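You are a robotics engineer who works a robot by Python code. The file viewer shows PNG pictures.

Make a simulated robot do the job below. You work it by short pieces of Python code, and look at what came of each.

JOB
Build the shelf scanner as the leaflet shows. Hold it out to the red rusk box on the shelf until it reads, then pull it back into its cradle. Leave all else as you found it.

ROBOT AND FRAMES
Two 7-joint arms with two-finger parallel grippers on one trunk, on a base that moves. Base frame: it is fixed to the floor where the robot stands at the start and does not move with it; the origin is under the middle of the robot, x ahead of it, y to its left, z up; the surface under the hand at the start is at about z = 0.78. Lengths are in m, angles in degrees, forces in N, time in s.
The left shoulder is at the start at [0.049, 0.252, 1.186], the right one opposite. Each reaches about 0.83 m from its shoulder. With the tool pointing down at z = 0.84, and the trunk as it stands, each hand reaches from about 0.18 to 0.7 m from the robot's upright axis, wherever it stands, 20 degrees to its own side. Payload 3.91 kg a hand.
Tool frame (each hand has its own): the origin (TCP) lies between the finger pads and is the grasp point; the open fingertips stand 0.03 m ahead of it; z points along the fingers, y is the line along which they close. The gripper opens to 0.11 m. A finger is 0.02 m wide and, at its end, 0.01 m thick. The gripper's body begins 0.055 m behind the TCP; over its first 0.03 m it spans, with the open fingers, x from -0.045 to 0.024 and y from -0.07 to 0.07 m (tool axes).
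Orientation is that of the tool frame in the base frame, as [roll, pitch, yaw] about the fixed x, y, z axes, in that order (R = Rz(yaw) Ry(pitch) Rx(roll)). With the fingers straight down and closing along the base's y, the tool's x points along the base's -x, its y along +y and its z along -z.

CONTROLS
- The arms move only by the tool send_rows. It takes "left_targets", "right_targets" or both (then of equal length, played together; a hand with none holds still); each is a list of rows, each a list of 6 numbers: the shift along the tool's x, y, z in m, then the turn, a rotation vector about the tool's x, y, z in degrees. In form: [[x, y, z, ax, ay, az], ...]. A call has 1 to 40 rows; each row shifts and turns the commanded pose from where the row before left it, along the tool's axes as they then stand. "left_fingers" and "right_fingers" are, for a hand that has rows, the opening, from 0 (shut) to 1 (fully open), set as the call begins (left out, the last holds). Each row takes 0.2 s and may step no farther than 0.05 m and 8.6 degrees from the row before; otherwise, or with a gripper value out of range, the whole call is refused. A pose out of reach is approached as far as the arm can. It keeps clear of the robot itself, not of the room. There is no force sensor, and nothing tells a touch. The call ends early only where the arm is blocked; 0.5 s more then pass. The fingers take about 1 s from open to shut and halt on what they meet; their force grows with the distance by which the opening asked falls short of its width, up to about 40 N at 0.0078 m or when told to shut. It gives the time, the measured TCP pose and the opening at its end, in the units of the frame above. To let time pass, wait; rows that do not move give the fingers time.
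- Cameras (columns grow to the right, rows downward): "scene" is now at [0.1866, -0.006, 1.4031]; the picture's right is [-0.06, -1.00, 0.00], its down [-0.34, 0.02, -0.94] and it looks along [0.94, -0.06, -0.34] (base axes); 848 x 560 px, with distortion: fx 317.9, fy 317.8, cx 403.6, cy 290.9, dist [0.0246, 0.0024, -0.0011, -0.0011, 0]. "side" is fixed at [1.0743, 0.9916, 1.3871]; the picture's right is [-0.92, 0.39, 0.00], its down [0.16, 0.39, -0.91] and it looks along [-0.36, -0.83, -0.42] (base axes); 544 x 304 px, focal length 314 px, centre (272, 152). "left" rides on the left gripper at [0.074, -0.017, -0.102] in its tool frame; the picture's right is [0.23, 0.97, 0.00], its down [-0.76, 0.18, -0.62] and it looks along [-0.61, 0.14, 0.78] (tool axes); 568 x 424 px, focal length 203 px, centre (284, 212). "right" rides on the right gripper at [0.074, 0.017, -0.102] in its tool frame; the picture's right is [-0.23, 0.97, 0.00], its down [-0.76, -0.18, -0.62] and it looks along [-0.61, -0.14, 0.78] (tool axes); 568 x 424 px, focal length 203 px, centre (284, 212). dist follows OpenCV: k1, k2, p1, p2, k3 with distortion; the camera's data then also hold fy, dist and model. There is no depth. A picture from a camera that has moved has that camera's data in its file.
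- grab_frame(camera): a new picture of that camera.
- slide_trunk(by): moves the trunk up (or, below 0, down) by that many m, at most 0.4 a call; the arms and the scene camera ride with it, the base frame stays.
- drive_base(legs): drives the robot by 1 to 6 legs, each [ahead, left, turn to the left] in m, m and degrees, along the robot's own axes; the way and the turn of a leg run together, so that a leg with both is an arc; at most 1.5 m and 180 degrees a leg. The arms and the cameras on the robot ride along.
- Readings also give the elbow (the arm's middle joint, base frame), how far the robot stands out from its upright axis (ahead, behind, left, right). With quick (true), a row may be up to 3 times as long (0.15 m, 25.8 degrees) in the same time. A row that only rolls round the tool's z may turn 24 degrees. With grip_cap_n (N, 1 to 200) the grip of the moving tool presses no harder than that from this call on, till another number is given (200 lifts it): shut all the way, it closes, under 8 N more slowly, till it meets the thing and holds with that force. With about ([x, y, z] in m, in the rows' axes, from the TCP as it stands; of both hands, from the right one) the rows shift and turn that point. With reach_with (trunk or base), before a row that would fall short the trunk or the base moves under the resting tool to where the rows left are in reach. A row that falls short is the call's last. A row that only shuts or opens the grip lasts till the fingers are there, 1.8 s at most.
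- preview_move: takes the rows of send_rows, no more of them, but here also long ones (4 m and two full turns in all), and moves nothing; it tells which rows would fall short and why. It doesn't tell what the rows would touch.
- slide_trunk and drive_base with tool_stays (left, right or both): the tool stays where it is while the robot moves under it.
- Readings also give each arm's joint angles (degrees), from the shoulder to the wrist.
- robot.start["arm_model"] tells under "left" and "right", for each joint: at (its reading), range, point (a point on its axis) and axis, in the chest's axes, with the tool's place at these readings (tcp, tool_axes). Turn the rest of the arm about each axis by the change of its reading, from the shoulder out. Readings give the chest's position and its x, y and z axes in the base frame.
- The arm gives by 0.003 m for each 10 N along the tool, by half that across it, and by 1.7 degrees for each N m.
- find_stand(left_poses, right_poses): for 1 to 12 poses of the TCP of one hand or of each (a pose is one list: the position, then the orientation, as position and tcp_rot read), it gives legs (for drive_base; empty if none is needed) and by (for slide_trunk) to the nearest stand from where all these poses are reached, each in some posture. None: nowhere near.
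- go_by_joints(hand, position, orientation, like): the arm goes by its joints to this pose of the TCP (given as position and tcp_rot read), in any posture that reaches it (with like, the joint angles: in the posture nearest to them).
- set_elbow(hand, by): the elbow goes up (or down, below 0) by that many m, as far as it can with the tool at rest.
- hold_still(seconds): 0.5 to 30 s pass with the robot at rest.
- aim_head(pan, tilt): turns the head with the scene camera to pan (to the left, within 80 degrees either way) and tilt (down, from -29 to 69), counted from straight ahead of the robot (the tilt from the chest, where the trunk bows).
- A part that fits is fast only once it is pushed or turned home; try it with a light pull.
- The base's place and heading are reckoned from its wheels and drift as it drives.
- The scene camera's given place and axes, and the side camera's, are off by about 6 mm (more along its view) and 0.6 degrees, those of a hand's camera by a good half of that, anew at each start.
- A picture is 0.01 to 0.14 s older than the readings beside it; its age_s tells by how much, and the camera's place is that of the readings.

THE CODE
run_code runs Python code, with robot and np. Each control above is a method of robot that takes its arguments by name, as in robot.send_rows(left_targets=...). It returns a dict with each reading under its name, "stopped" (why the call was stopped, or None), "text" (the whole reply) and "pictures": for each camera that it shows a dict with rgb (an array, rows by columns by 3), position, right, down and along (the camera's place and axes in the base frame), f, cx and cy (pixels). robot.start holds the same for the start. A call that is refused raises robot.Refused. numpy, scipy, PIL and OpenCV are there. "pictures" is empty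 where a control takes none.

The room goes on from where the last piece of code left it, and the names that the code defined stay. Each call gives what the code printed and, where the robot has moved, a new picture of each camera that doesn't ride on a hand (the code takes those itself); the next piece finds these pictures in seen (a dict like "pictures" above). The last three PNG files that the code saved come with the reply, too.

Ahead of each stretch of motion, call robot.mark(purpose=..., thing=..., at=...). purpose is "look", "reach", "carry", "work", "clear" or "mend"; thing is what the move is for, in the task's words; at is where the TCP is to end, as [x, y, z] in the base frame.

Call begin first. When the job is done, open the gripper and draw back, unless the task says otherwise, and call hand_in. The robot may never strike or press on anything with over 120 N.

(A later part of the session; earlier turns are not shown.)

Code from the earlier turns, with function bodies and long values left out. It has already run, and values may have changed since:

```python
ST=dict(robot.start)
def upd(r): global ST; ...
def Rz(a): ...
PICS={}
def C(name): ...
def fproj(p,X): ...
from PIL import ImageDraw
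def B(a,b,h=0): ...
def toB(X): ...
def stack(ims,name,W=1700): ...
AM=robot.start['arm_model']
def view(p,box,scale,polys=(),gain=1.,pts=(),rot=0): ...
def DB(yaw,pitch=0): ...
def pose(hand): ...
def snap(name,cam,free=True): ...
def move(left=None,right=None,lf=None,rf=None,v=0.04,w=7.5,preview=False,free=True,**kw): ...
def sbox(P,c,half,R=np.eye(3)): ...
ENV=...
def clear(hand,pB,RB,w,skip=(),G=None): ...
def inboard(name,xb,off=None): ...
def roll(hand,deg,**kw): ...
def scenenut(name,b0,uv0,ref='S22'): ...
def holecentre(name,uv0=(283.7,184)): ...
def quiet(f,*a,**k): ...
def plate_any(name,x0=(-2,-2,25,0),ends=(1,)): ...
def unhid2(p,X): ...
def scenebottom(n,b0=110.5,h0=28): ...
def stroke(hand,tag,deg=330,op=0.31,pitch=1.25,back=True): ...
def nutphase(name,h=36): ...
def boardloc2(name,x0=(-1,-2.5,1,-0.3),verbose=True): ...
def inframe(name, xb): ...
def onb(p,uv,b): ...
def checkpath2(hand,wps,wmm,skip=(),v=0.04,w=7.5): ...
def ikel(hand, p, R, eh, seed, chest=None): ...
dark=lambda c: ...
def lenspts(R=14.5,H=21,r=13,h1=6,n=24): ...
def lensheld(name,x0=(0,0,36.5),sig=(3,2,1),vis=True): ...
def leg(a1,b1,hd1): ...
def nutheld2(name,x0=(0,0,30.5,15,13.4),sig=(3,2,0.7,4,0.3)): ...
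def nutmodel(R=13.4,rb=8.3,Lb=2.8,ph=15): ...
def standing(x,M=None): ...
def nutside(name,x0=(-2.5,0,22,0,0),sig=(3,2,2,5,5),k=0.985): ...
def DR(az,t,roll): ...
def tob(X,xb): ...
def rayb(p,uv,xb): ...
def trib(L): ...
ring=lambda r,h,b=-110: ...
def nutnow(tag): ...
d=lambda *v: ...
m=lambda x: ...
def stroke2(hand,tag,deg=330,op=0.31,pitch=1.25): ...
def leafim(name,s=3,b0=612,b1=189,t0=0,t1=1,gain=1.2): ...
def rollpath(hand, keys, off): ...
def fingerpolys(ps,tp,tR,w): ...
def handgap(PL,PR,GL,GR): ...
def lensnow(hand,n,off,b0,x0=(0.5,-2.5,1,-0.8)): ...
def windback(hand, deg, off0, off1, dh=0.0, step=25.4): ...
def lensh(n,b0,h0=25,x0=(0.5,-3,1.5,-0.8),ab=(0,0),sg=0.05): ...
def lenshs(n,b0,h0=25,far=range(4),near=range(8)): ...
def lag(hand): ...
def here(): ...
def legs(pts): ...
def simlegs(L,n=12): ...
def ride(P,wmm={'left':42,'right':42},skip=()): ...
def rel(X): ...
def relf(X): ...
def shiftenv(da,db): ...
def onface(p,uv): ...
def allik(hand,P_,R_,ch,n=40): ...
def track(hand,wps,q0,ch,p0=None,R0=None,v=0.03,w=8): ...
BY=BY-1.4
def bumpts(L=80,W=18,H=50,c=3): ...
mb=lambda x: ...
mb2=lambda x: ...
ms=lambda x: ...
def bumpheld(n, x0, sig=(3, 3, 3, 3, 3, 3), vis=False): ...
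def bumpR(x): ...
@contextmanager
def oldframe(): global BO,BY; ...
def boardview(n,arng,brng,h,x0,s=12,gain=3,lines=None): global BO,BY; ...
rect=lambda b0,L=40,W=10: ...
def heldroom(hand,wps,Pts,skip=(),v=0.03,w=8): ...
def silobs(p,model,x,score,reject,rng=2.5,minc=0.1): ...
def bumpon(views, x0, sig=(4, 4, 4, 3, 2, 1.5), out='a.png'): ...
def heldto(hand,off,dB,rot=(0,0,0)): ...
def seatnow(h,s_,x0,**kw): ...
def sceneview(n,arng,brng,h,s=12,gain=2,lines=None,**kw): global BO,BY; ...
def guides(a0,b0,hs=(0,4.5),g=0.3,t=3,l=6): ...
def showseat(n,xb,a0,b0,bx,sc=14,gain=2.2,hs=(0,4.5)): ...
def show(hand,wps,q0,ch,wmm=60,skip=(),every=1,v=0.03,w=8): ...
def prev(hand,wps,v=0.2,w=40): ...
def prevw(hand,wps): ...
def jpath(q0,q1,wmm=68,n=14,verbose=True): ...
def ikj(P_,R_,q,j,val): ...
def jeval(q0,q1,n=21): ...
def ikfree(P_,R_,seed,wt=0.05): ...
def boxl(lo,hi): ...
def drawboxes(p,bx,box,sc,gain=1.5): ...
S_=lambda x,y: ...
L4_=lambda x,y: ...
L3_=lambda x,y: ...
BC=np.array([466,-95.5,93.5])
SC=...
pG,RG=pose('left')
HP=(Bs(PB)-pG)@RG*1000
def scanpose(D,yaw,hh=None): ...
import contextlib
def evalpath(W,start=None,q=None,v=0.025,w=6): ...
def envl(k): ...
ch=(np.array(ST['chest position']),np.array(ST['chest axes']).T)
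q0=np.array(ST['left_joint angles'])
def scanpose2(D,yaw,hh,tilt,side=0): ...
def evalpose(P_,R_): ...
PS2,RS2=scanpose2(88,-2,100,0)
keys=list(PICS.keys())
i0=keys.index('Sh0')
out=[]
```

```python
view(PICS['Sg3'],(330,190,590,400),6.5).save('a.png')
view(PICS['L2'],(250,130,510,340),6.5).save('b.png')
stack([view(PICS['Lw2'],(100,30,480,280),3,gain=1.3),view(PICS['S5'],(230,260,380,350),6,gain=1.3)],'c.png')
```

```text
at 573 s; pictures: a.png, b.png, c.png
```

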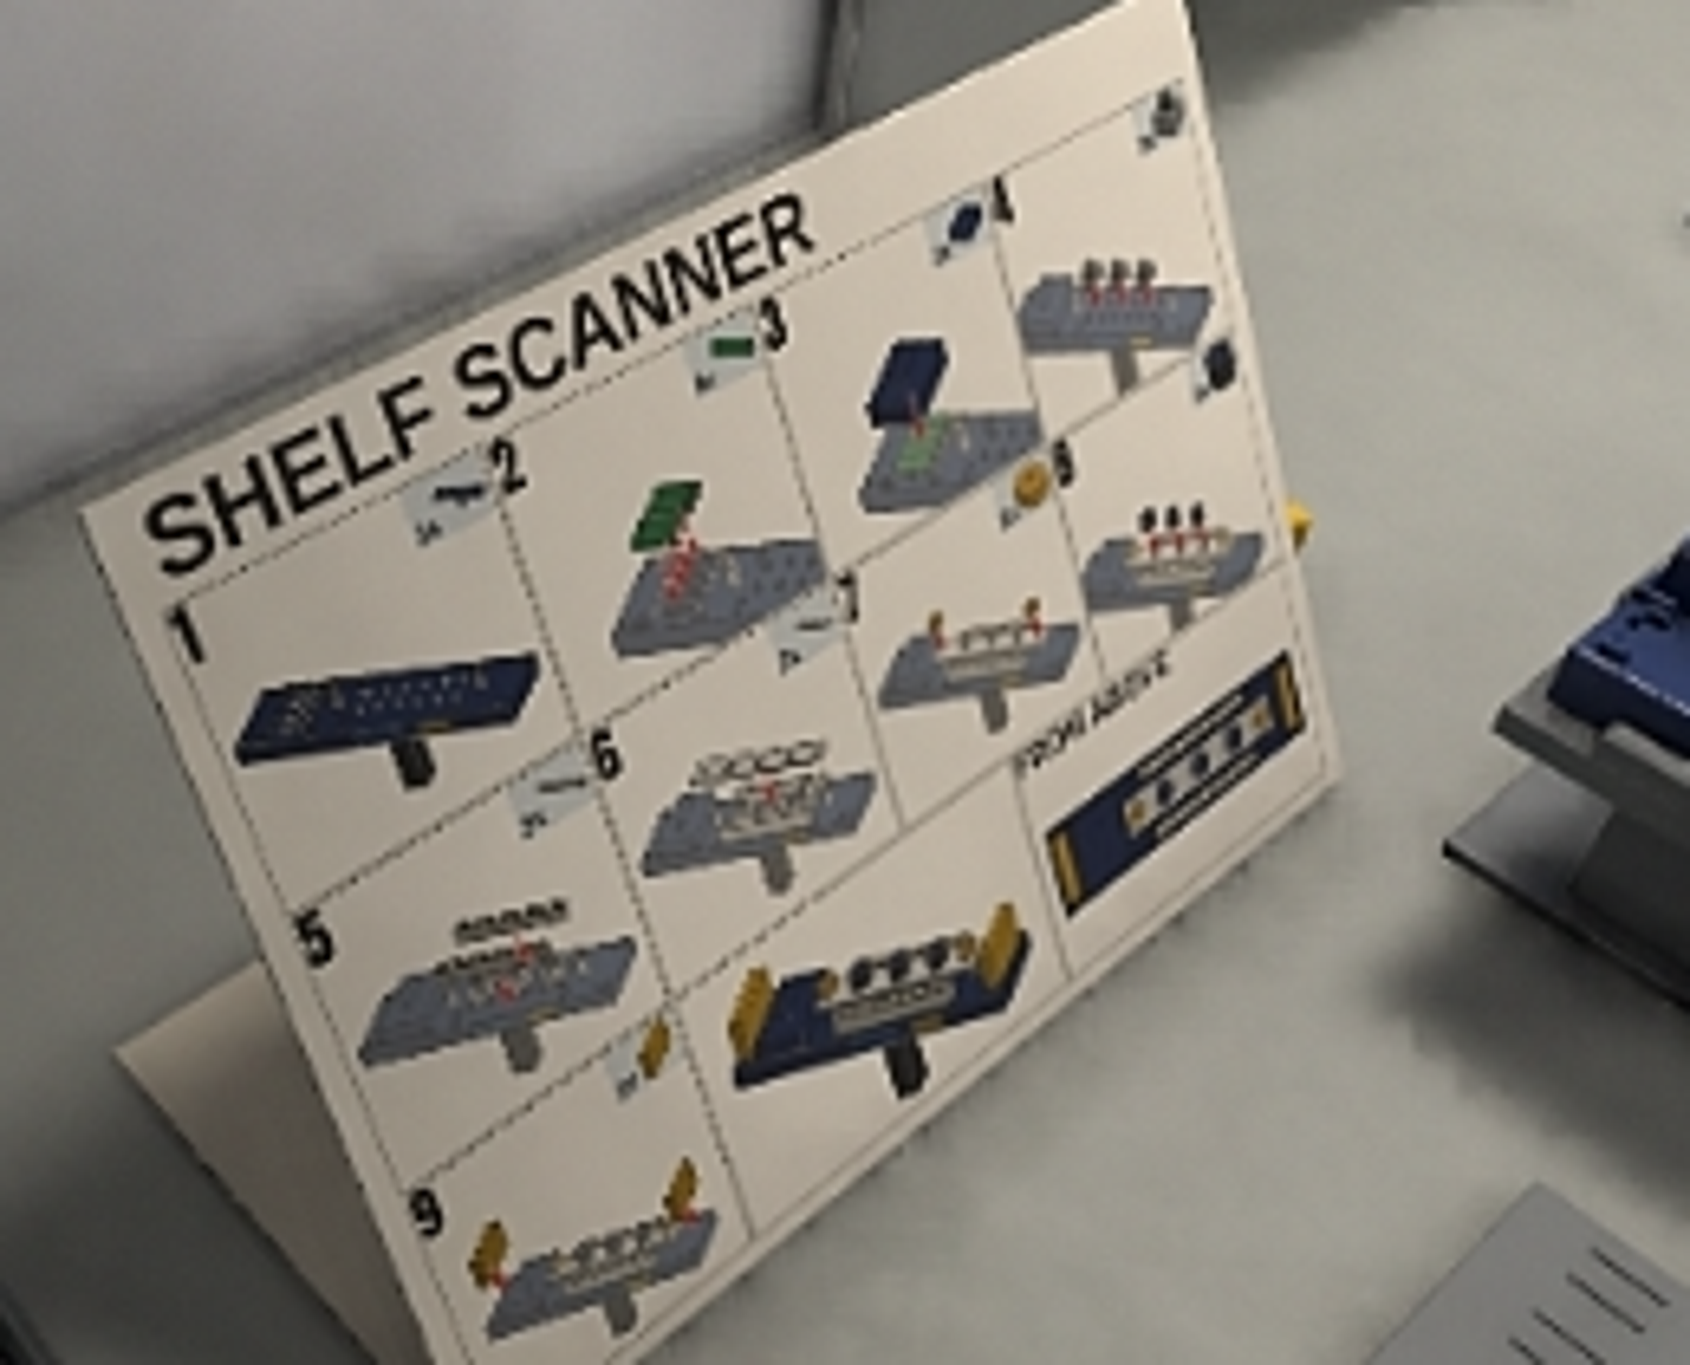

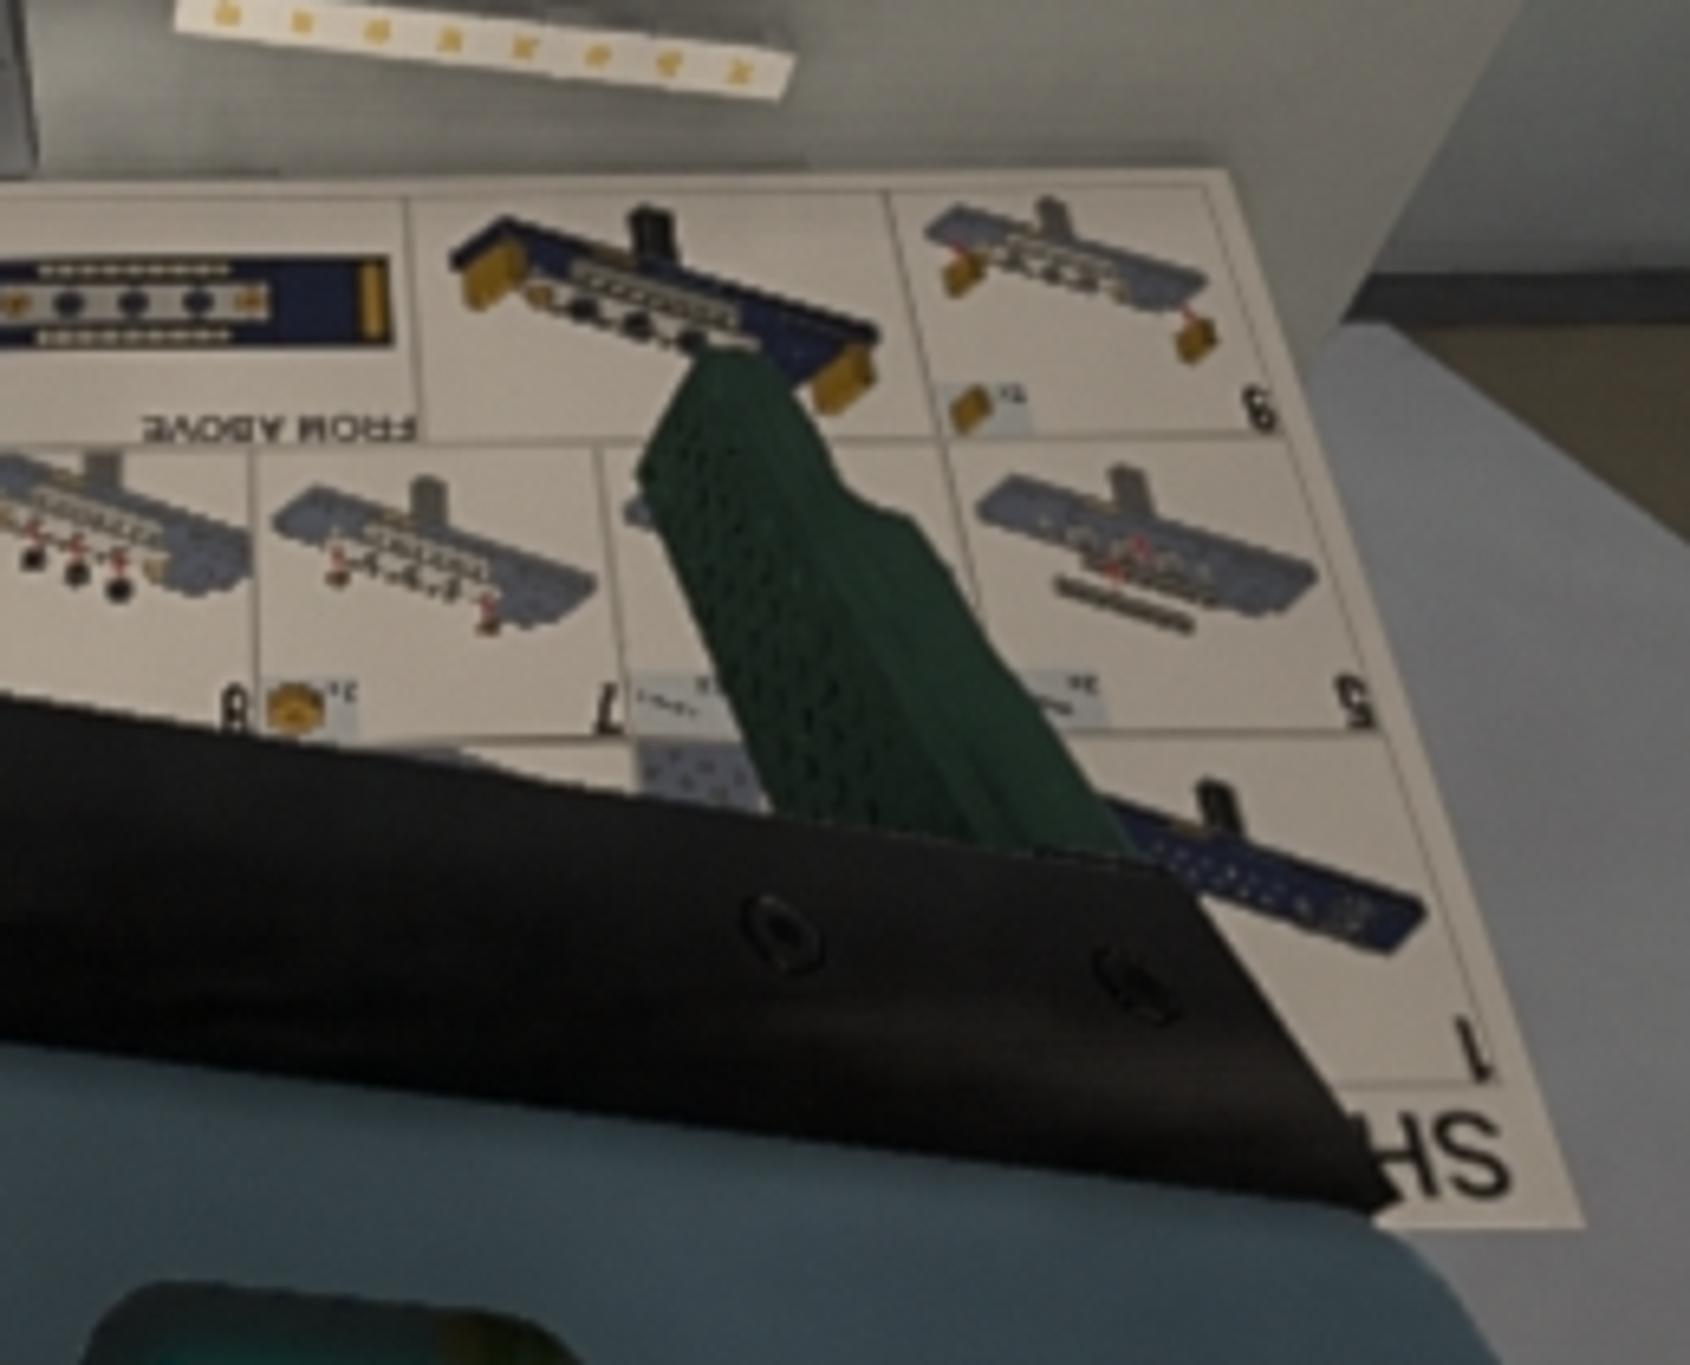

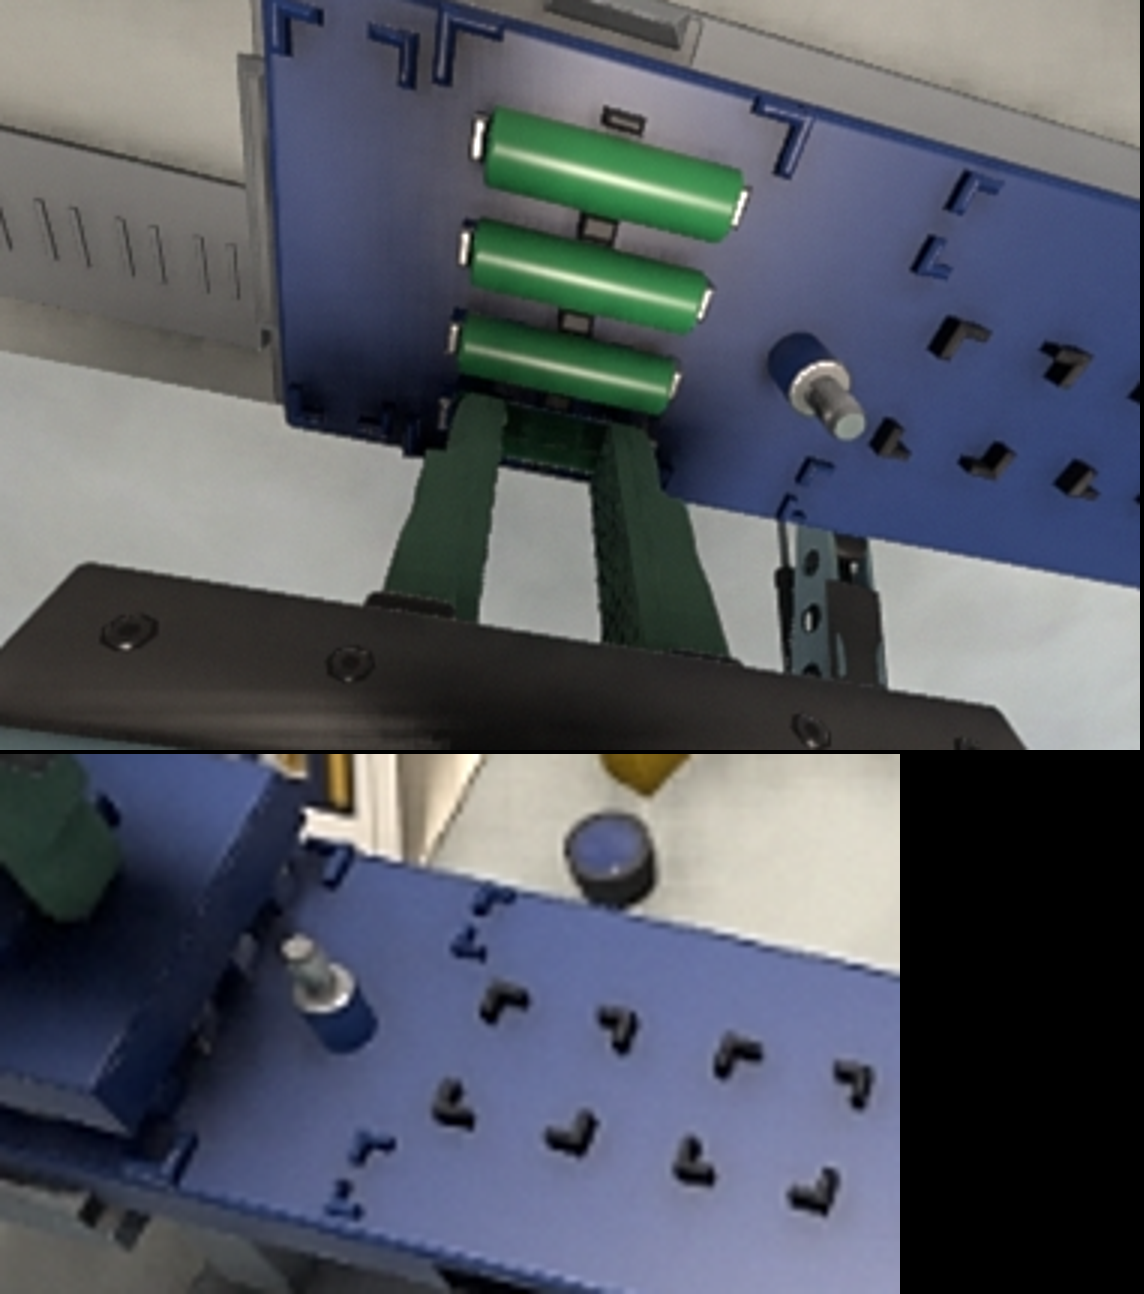

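```python
r=upd(robot.hold_still(seconds=3))
snap('F13','scene');snap('F13l','left',False);snap('F13s','side')
stack([view(C('F13l'),(0,0,568,280),3,gain=1.2),view(C('F13s'),(160,50,300,170),6),view(C('F13'),(340,60,540,180),4)],'a.png')
```

```text
at 576 s; pictures: scene, side, a.png
```

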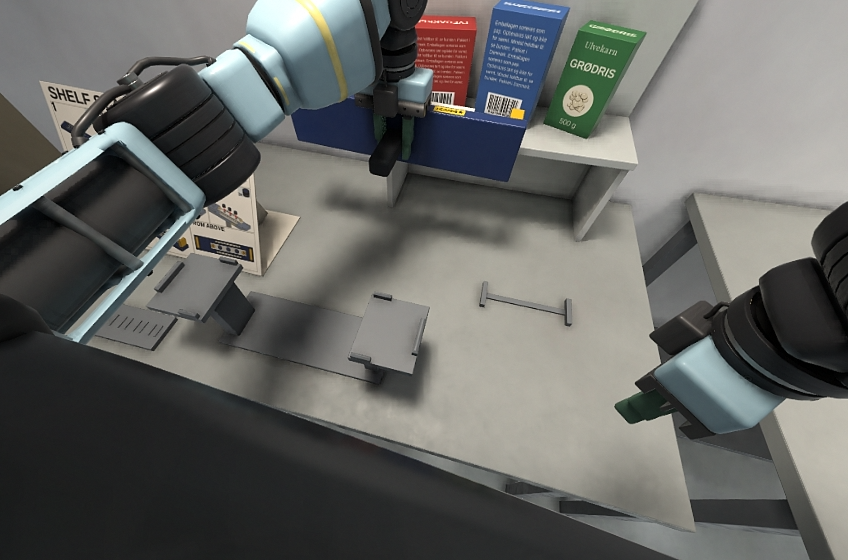

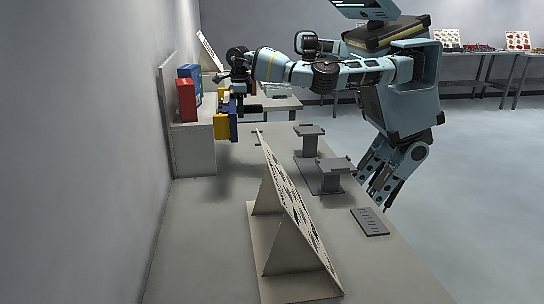

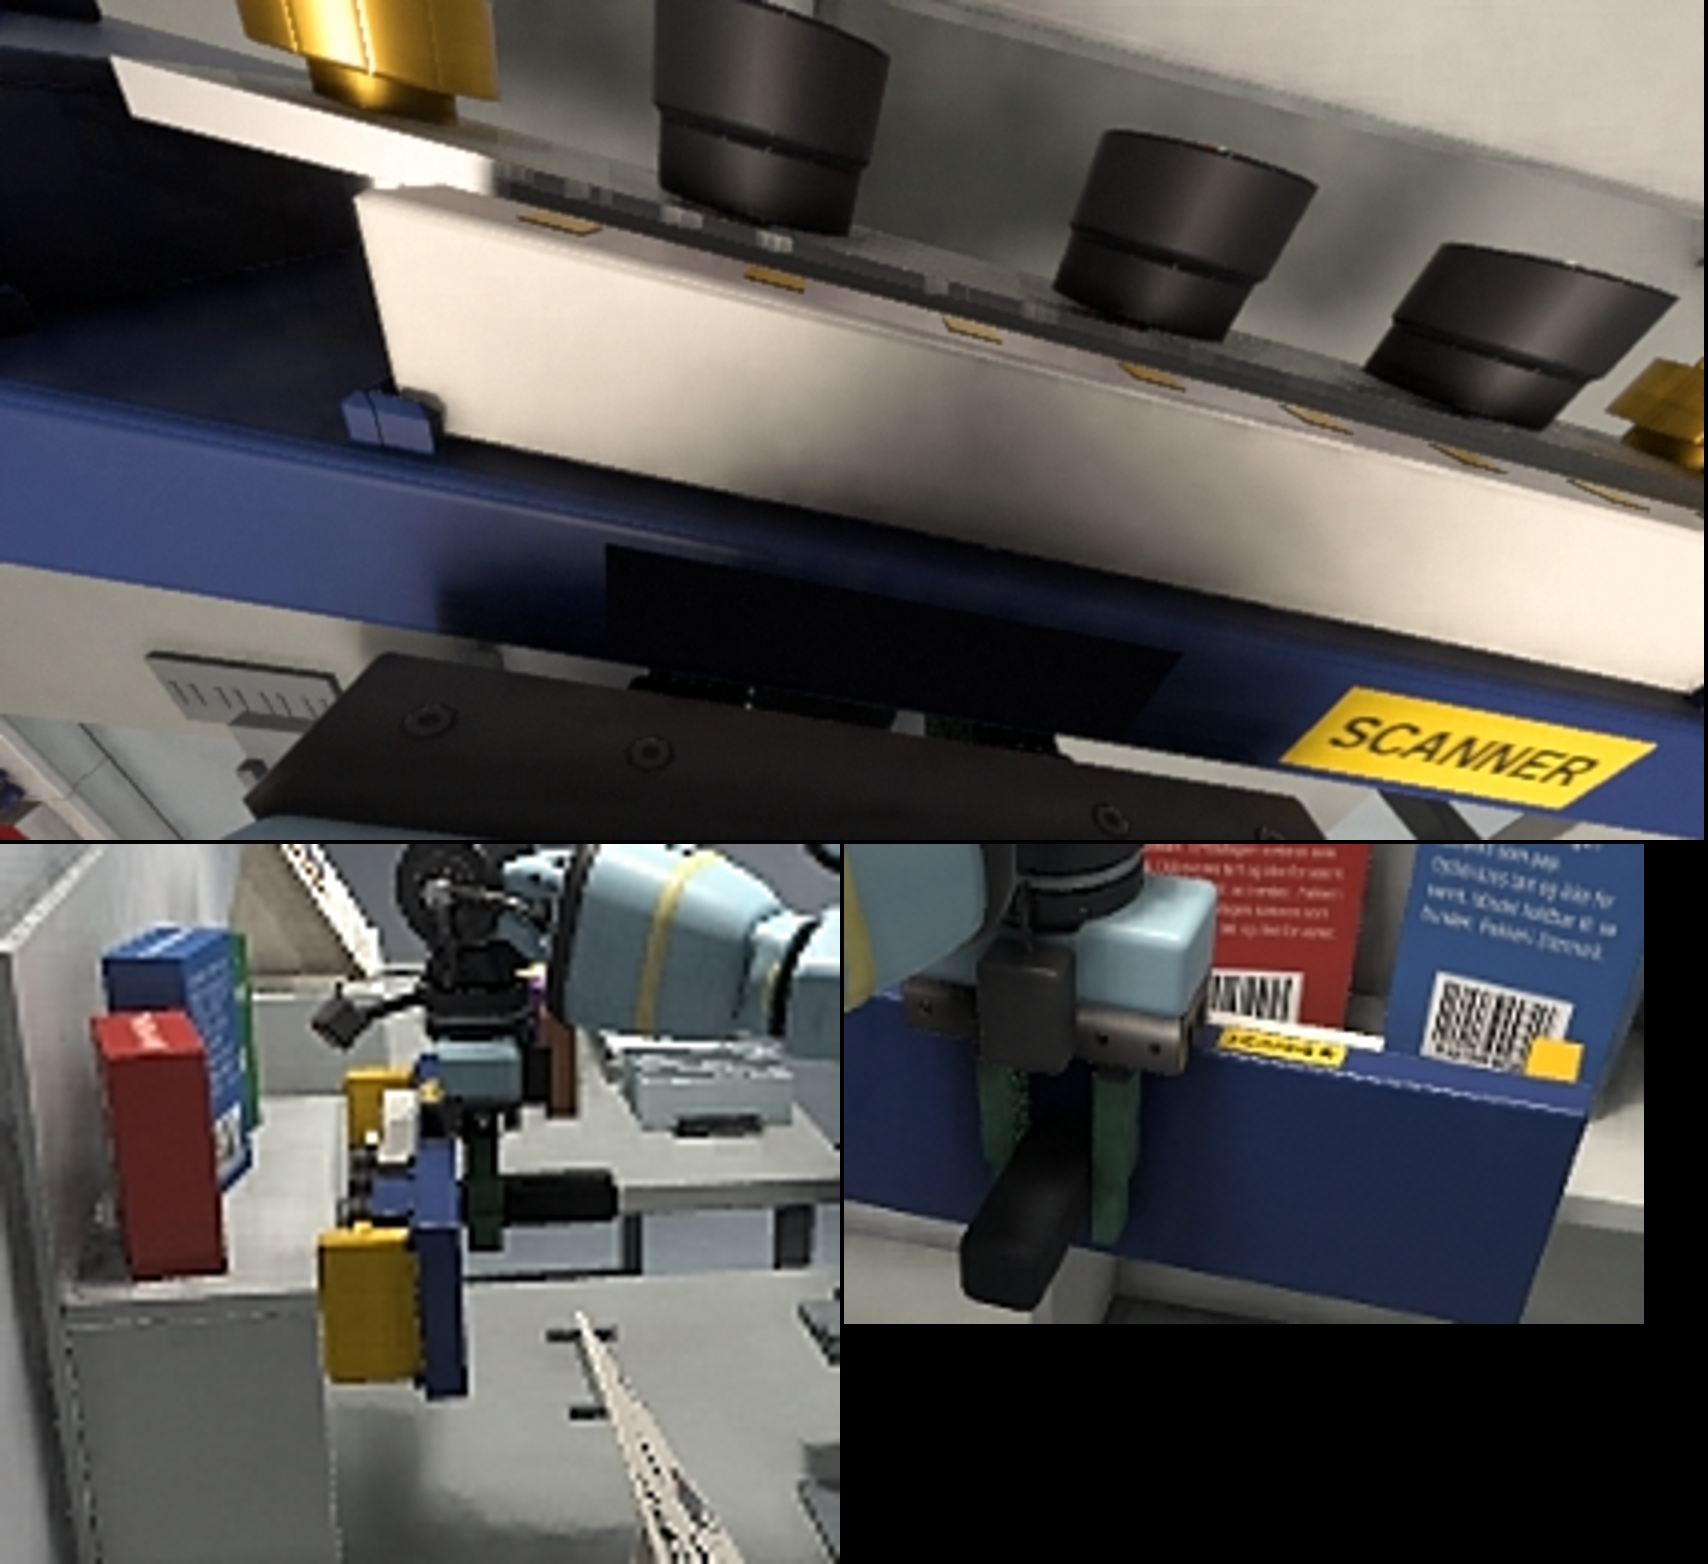

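```python
q0=np.array(ST['left_joint angles'])
WA=[scanpose2(88,0,120,0),scanpose2(64,4,119,0)]
for w in WA: evalpose(*w)
hr=heldroom('left',WA,HP,SC,v=0.01,w=2);print(hr)
assert min(h[0] for h in hr)>=8
robot.mark(purpose='work',thing='shelf scanner, held out to the red rusk box',at=WA[-1][0].tolist())
r=move(left=WA,v=0.01,w=2,free=False)
print(r['text'][:500] if 'out of reach' in r['text'] else '')
r=upd(robot.hold_still(seconds=1.5))
snap('F14','scene');snap('F14l','left',False);snap('F14s','side')
stack([view(C('F14l'),(0,0,568,280),3,gain=1.2),view(C('F14s'),(160,50,300,170),6),view(C('F14'),(340,40,540,180),4)],'a.png')
```

```text
[296. -65. 123.] [('shelf', 14), ('shelfL', 49)] [109, 14, -69, 42, 73, -102, -151] e0.0 64 red cam
[318. -75. 122.] [('shelf', 9), ('blue', 30)] [113, 2, -71, 17, 72, -98, -159] e0.1 46 red cam
[(10, 'shelf'), (11, 'shelf'), (13, 'shelf'), (13, 'shelf'), (13, 'shelf'), (9, 'shelf')]
t=578.5 left tip [318.  -75.1  93.2] [   0.    0. -176.] meas-cmd [-1.6 -0.1  1.  -0.2  0.2 -0.1] w=33.8 q [112, 2, -64, 18, 66, -99, -159]
at 580 s; pictures: scene, side, a.png
```

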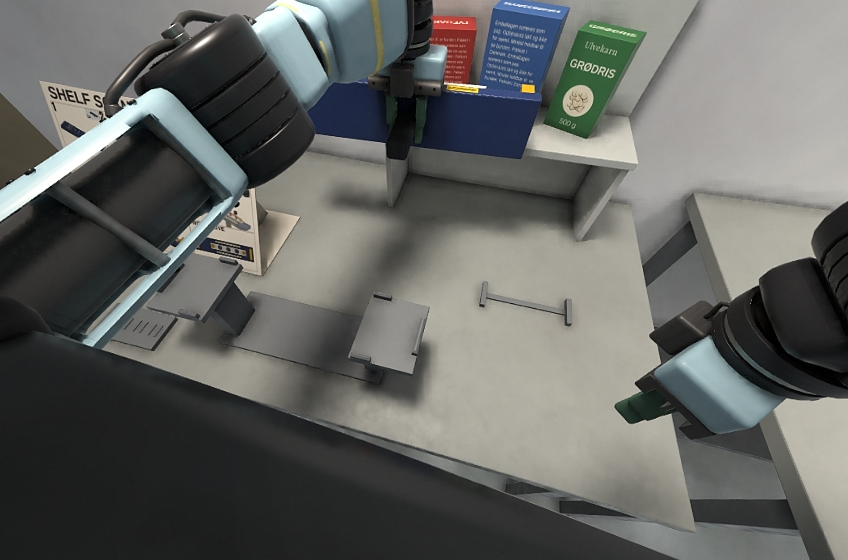

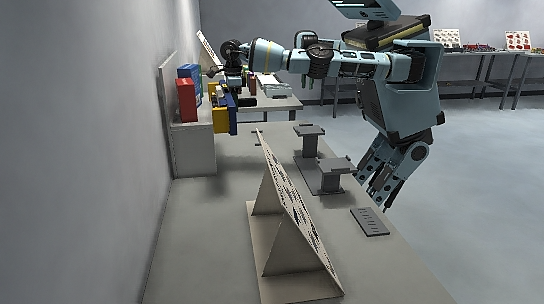

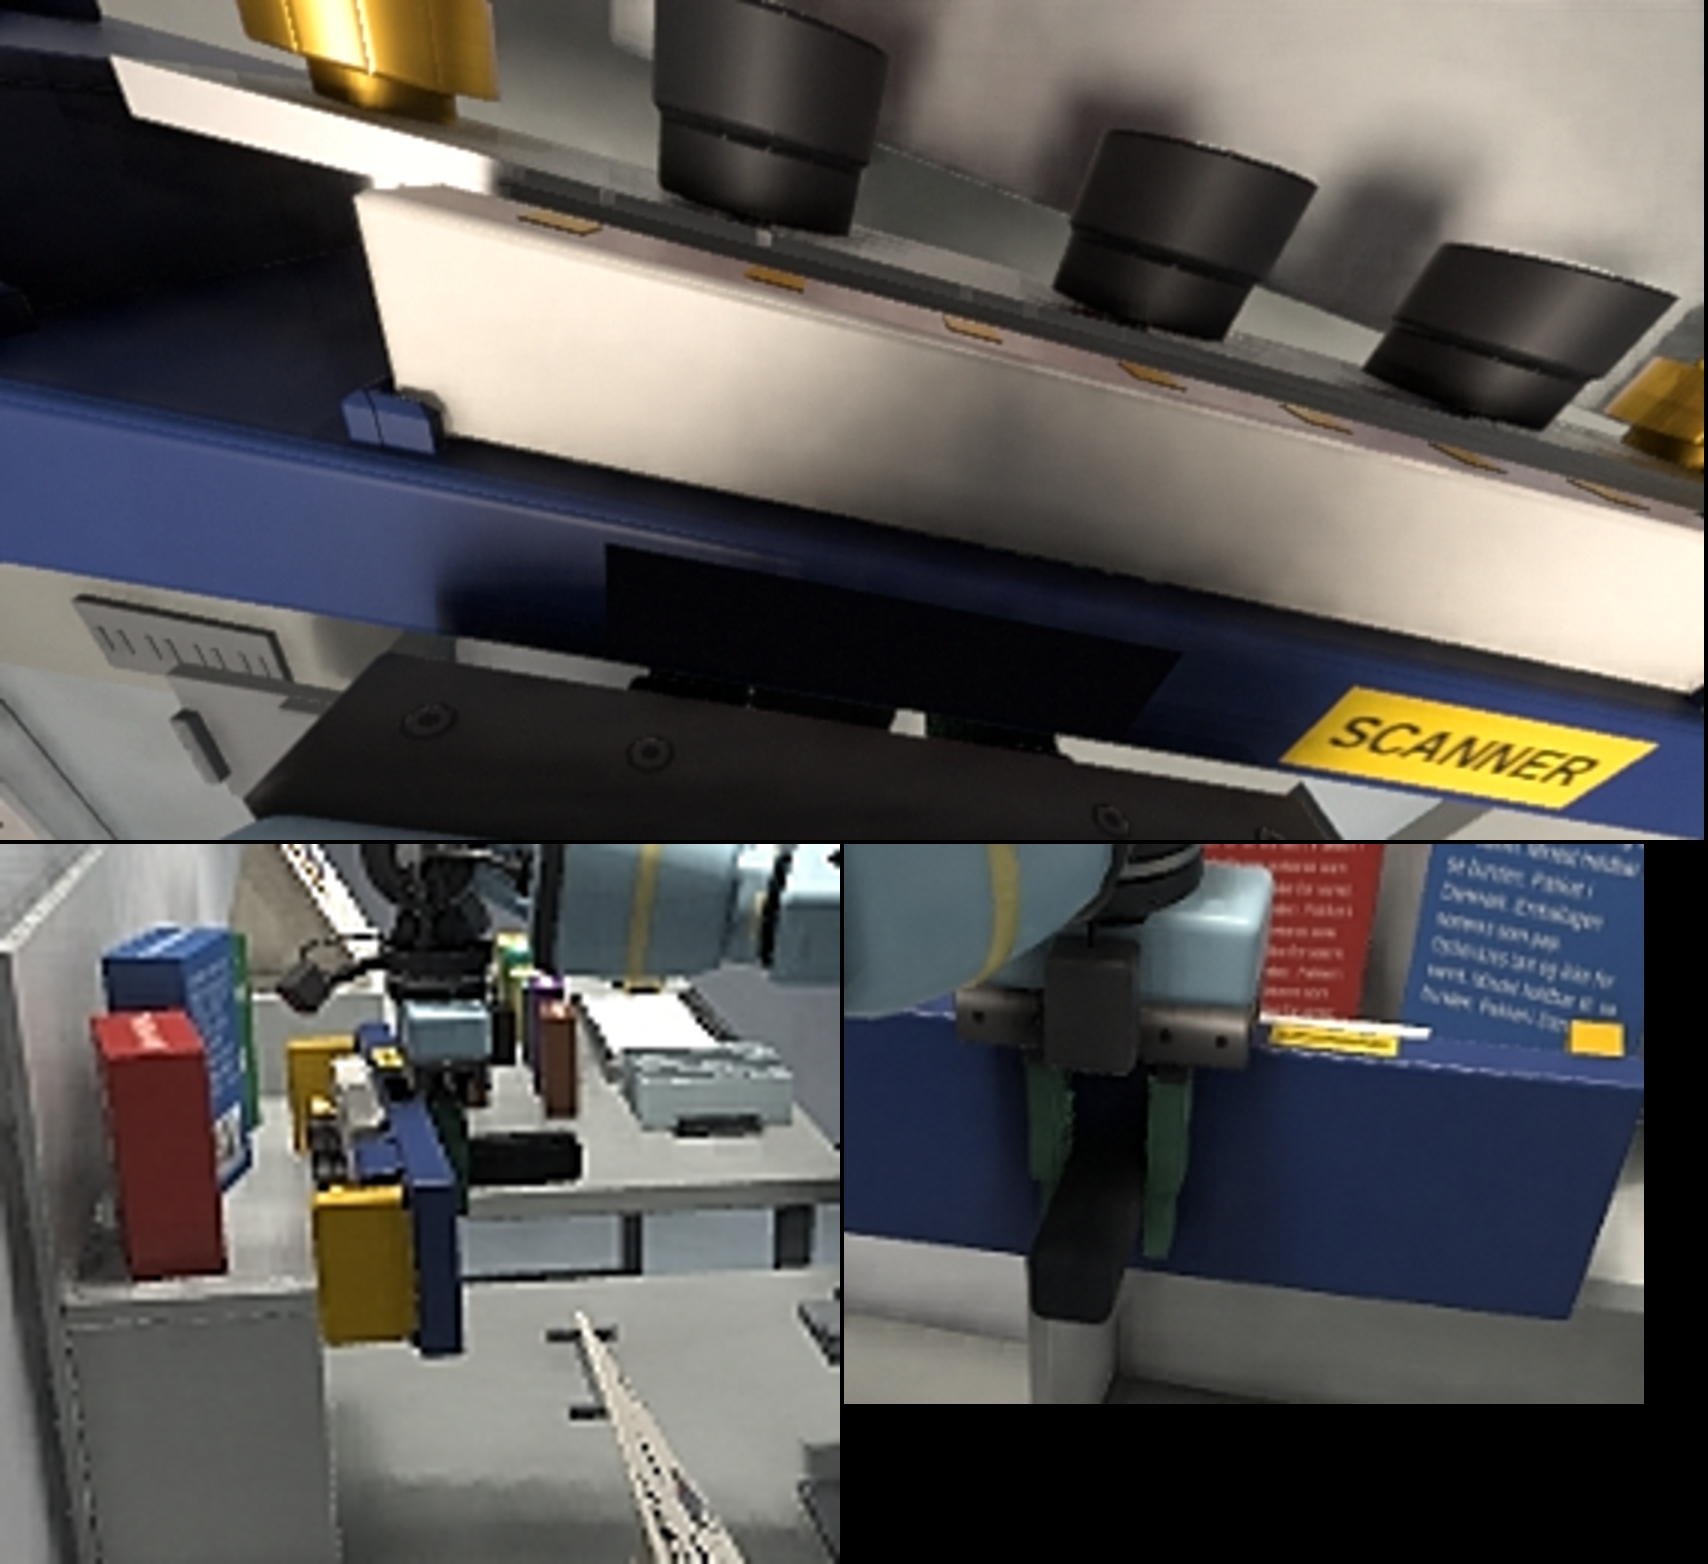

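```python
q0=np.array(ST['left_joint angles'])
WB=[scanpose2(112,10,130,0,-12)];WC2=[scanpose2(200,11,98,0,0)]
for w in WB+WC2: evalpose(*w)
hr=heldroom('left',WB+WC2,HP,SC,v=0.012,w=2);print(hr)
assert min(h[0] for h in hr)>=8
def disp(name):
    snap(name,'left',False);im=C(name)['rgb'][195:228,215:370].astype(float)
    m=np.zeros(im.shape[:2],bool)
    for x in range(im.shape[1]):
        y0=int(187+(x+215-203)*0.19-195)+4;m[max(y0,0):y0+20,x]=True
    v=im[m];print(name,'display mean',np.round(v.mean(0)),'max',v.max(0));return v.max()
disp('F14c')
robot.mark(purpose='work',thing='shelf scanner, held out to the red rusk box',at=WB[-1][0].tolist())
r=move(left=WB,v=0.012,w=2,free=False);r=upd(robot.hold_still(seconds=1.2))
if disp('F15l')<80:
    robot.mark(purpose='work',thing='shelf scanner, held out to the red rusk box',at=WC2[-1][0].tolist())
    r=move(left=WC2,v=0.012,w=2,free=False);r=upd(robot.hold_still(seconds=1.5));disp('F16l')
    stack([view(C('F15l'),(0,100,568,280),3,gain=1.2),view(C('F16l'),(0,0,568,280),3,gain=1.2)],'a.png')
else: view(C('F15l'),(0,0,568,280),3,gain=1.2).save('a.png')
```

```text
[ 269. -111.  133.] [('shelf', 23), ('blue', 57)] [110, 14, -71, 52, 77, -103, -131] e0.0 99 table tip
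[ 183. -119.  101.] [('shelf', 83), ('leaflet', 97)] [107, 26, -78, 83, 85, -100, -110] e0.0 99 table tip
[(14, 'shelf'), (16, 'shelf'), (18, 'shelf'), (20, 'shelf'), (22, 'shelf'), (22, 'shelf'), (22, 'shelf'), (26, 'shelf'), (33, 'shelf'), (42, 'shelf'), (52, 'shelf'), (62, 'shelf'), (73, 'shelf'), (83, 'shelf')]
F14c display mean [3. 3. 5.] max [6. 6. 7.]
t=582.3 left tip [ 269.5 -111.   104.2] [   0.    0. -170.] meas-cmd [-2.8 -0.5  1.1 -0.1 -0.2 -0.2] w=33.8 q [106, 12, -62, 53, 69, -107, -132]
F15l display mean [4. 3. 5.] max [6. 6. 8.]
t=585.5 left tip [ 183.2 -119.3   72.2] [   0.    0. -169.] meas-cmd [-1.2  1.1  0.4 -0.  -0.2 -0. ] w=33.8 q [104, 25, -73, 84, 82, -103, -110]
F16l display mean [4. 4. 6.] max [7. 7. 8.]
at 587 s; pictures: scene, side, a.png
```

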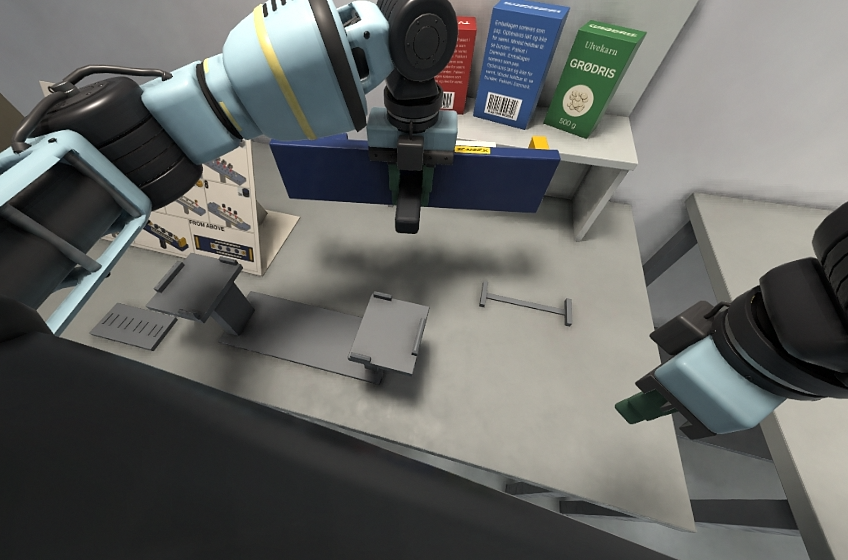

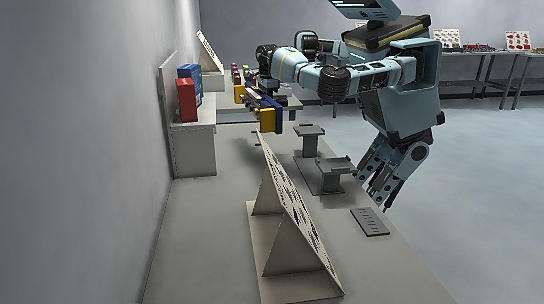

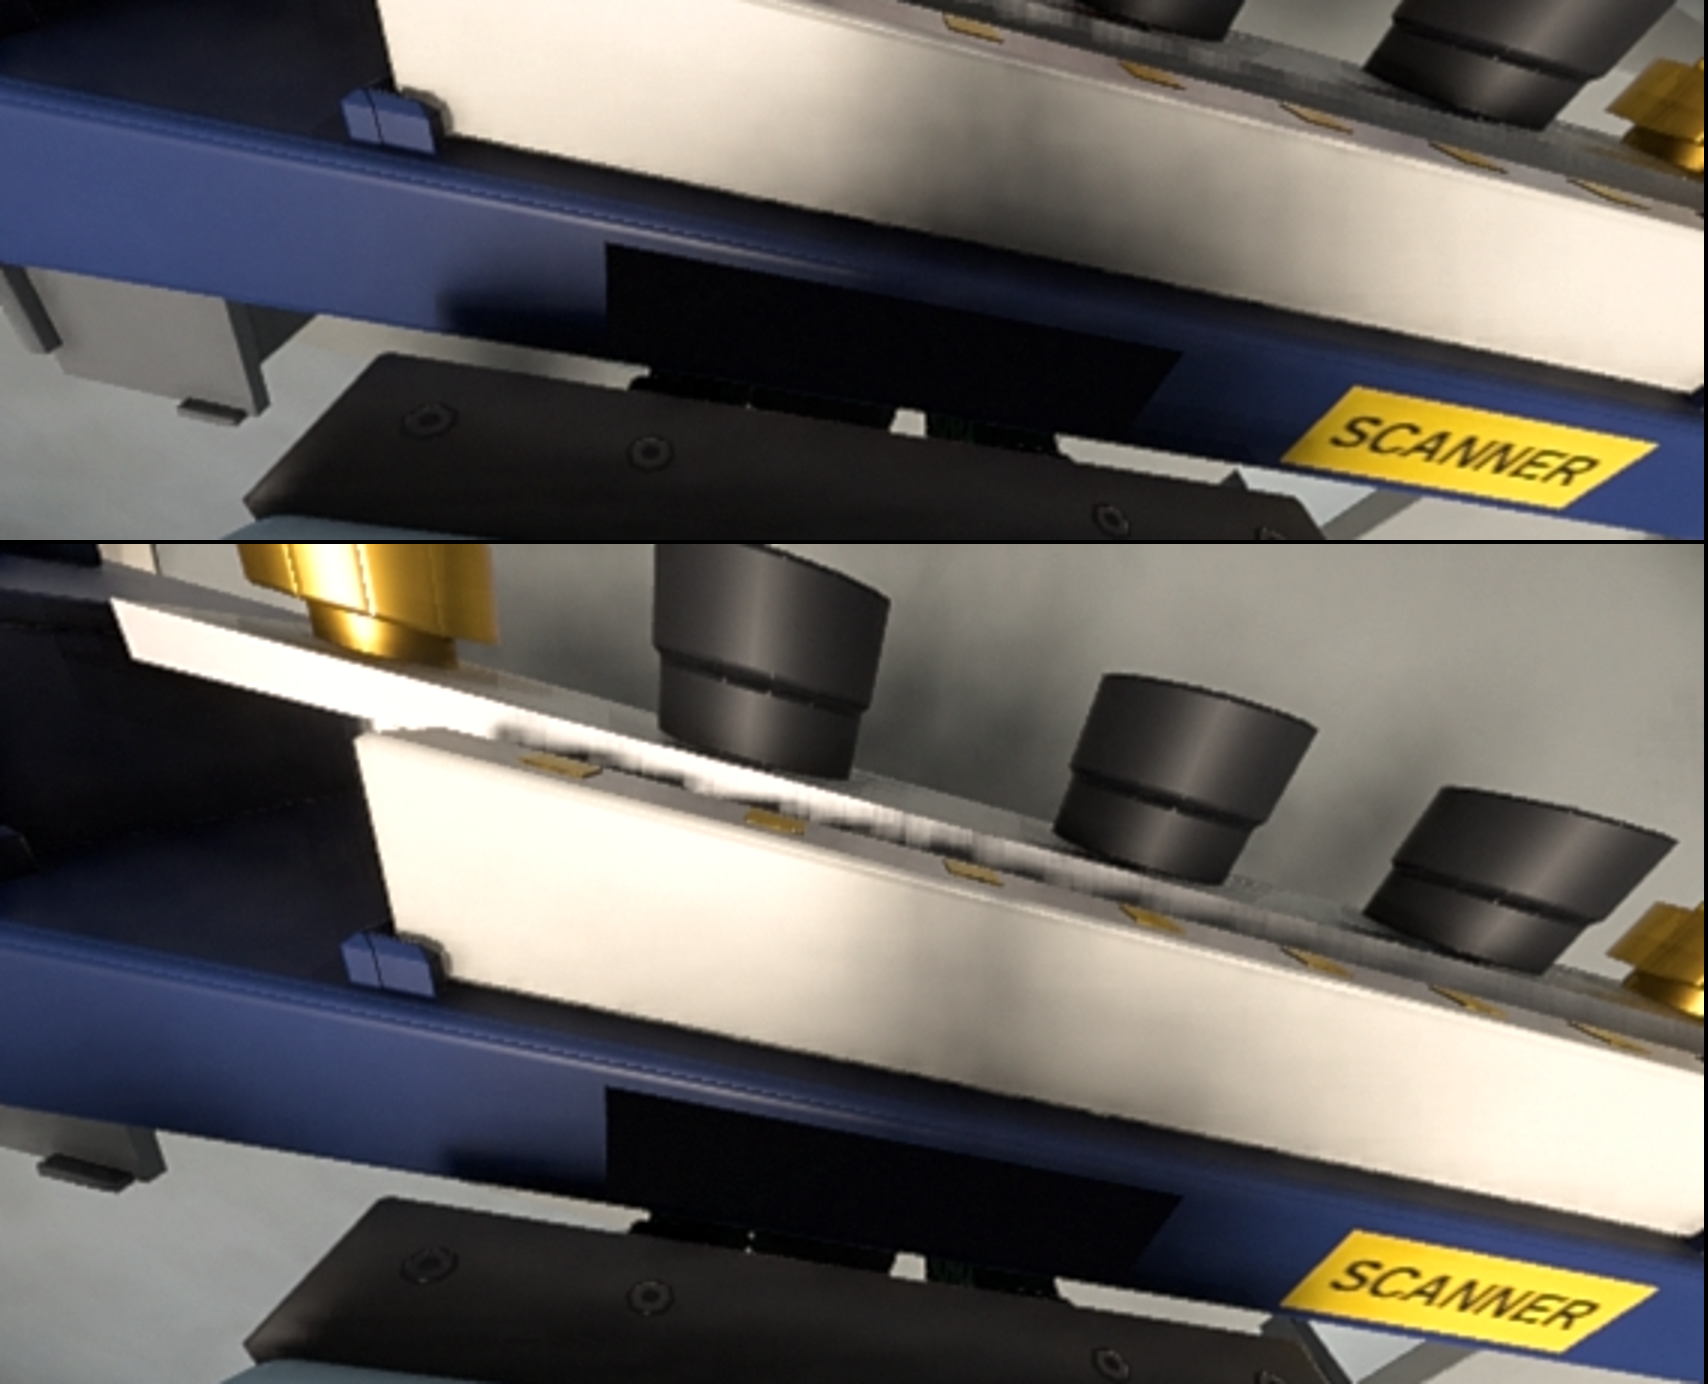

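```python
import linecache,re
ks=sorted([k for k in linecache.cache if re.fullmatch(r'code\d+',k)],key=lambda k:int(k[4:]))
print(len(ks),ks[0],ks[-1])
SRC={int(k[4:]):''.join(linecache.cache[k][2]) for k in ks}
for n,s in SRC.items():
    if 'robot.mark' in s and n<125:
        print(n,re.findall(r"purpose='(\w+)',\s*thing='([^']+)'",s),re.findall(r"snap\('(\w+)'",s))
```

```text
331 code0 code330
5 [('look', 'leaflet and parts')] []
15 [('reach', 'cells and scanner body (stand square to the table)')] ['S2', 'L2', 'R2']
20 [('reach', 'cell 1')] ['L3']
26 [('carry', 'cell 1')] ['L6']
30 [('work', 'cell 1')] ['L8']
35 [('clear', 'cell 1'), ('reach', 'cell %d')] ['L12']
36 [('carry', 'cell %d')] []
37 [('work', 'cell %d')] []
38 [('clear', 'cell %d')] ['L13']
46 [('mend', 'cell 4 (fallen on the table)')] ['Lf1', 'SD4']
54 [('carry', 'cell 4')] ['Lh3b']
56 [('work', 'cell 4')] ['Lr3', 'Lp3b', 'Lq3b']
58 [('work', 'cell 4')] ['Ls0', 'Ls1', 'Ls2']
62 [('mend', 'cell 4 (turn it end for end)')] ['Lt0']
63 [('work', 'cell 4')] ['Lt1', 'Lt2']
67 [('mend', 'cell 4 (roll it in its bay and press)')] []
68 [('mend', 'cell 3 (light pull, to compare)')] ['Lv0', 'Lv1']
69 [('work', 'cells 3 and 4 (press home)')] ['Lw0', 'Lw1', 'Lw2']
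70 [('reach', 'battery lid')] ['Ld0']
72 [('carry', 'battery lid')] ['Ld2']
75 [('work', 'battery lid')] ['Ld3']
78 [('clear', 'battery lid')] []
79 [('reach', 'camera module 1')] ['Lm0']
81 [('carry', 'camera module 1')] ['Lm1', 'Lm2']
85 [] []
87 [('reach', 'camera module 2')] ['Lm7', 'Ln0']
88 [('carry', 'camera module 2')] ['Ln1', 'Ln2']
96 [('reach', 'light bar'), ('reach', 'camera module 3')] ['Lb0', 'Rm0']
98 [('reach', 'camera module 3')] ['Rm1']
104 [('carry', 'camera module 3')] ['Rm3']
111 [('reach', 'plate'), ('reach', 'light bar')] ['Rp0', 'S20', 'Lb1']
114 [('carry', 'light bar')] ['Lb3']
117 [('work', 'light bar')] ['Lb5']
120 [('reach', 'second light bar')] ['Lc0']
122 [('carry', 'second light bar')] ['Lc3']
124 [('work', 'second light bar')] ['Lc4']
at 587 s; pictures: none, as the robot has not moved
```

```python
def lab(im,t):
    ImageDraw.Draw(im).text((4,4),t,fill=(255,255,0));return im
stack([lab(view(PICS[n],(215,100,350,220),3.1,gain=2.4),n) for n in('L8','L9','L10','L11','Lp1','Lq1','Lp2','Lq2','Lp3','Lq3','Lp3b','Lq3b','Lup','Luq','Lv0','Lv1')],'a.png')
stack([lab(view(PICS[n],(200,40,380,220),4.5,gain=2.0),n) for n in('Lt0','Lw0','Lw1','Lw2')],'b.png')
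```

```text
at 587 s; pictures: a.png, b.png
```

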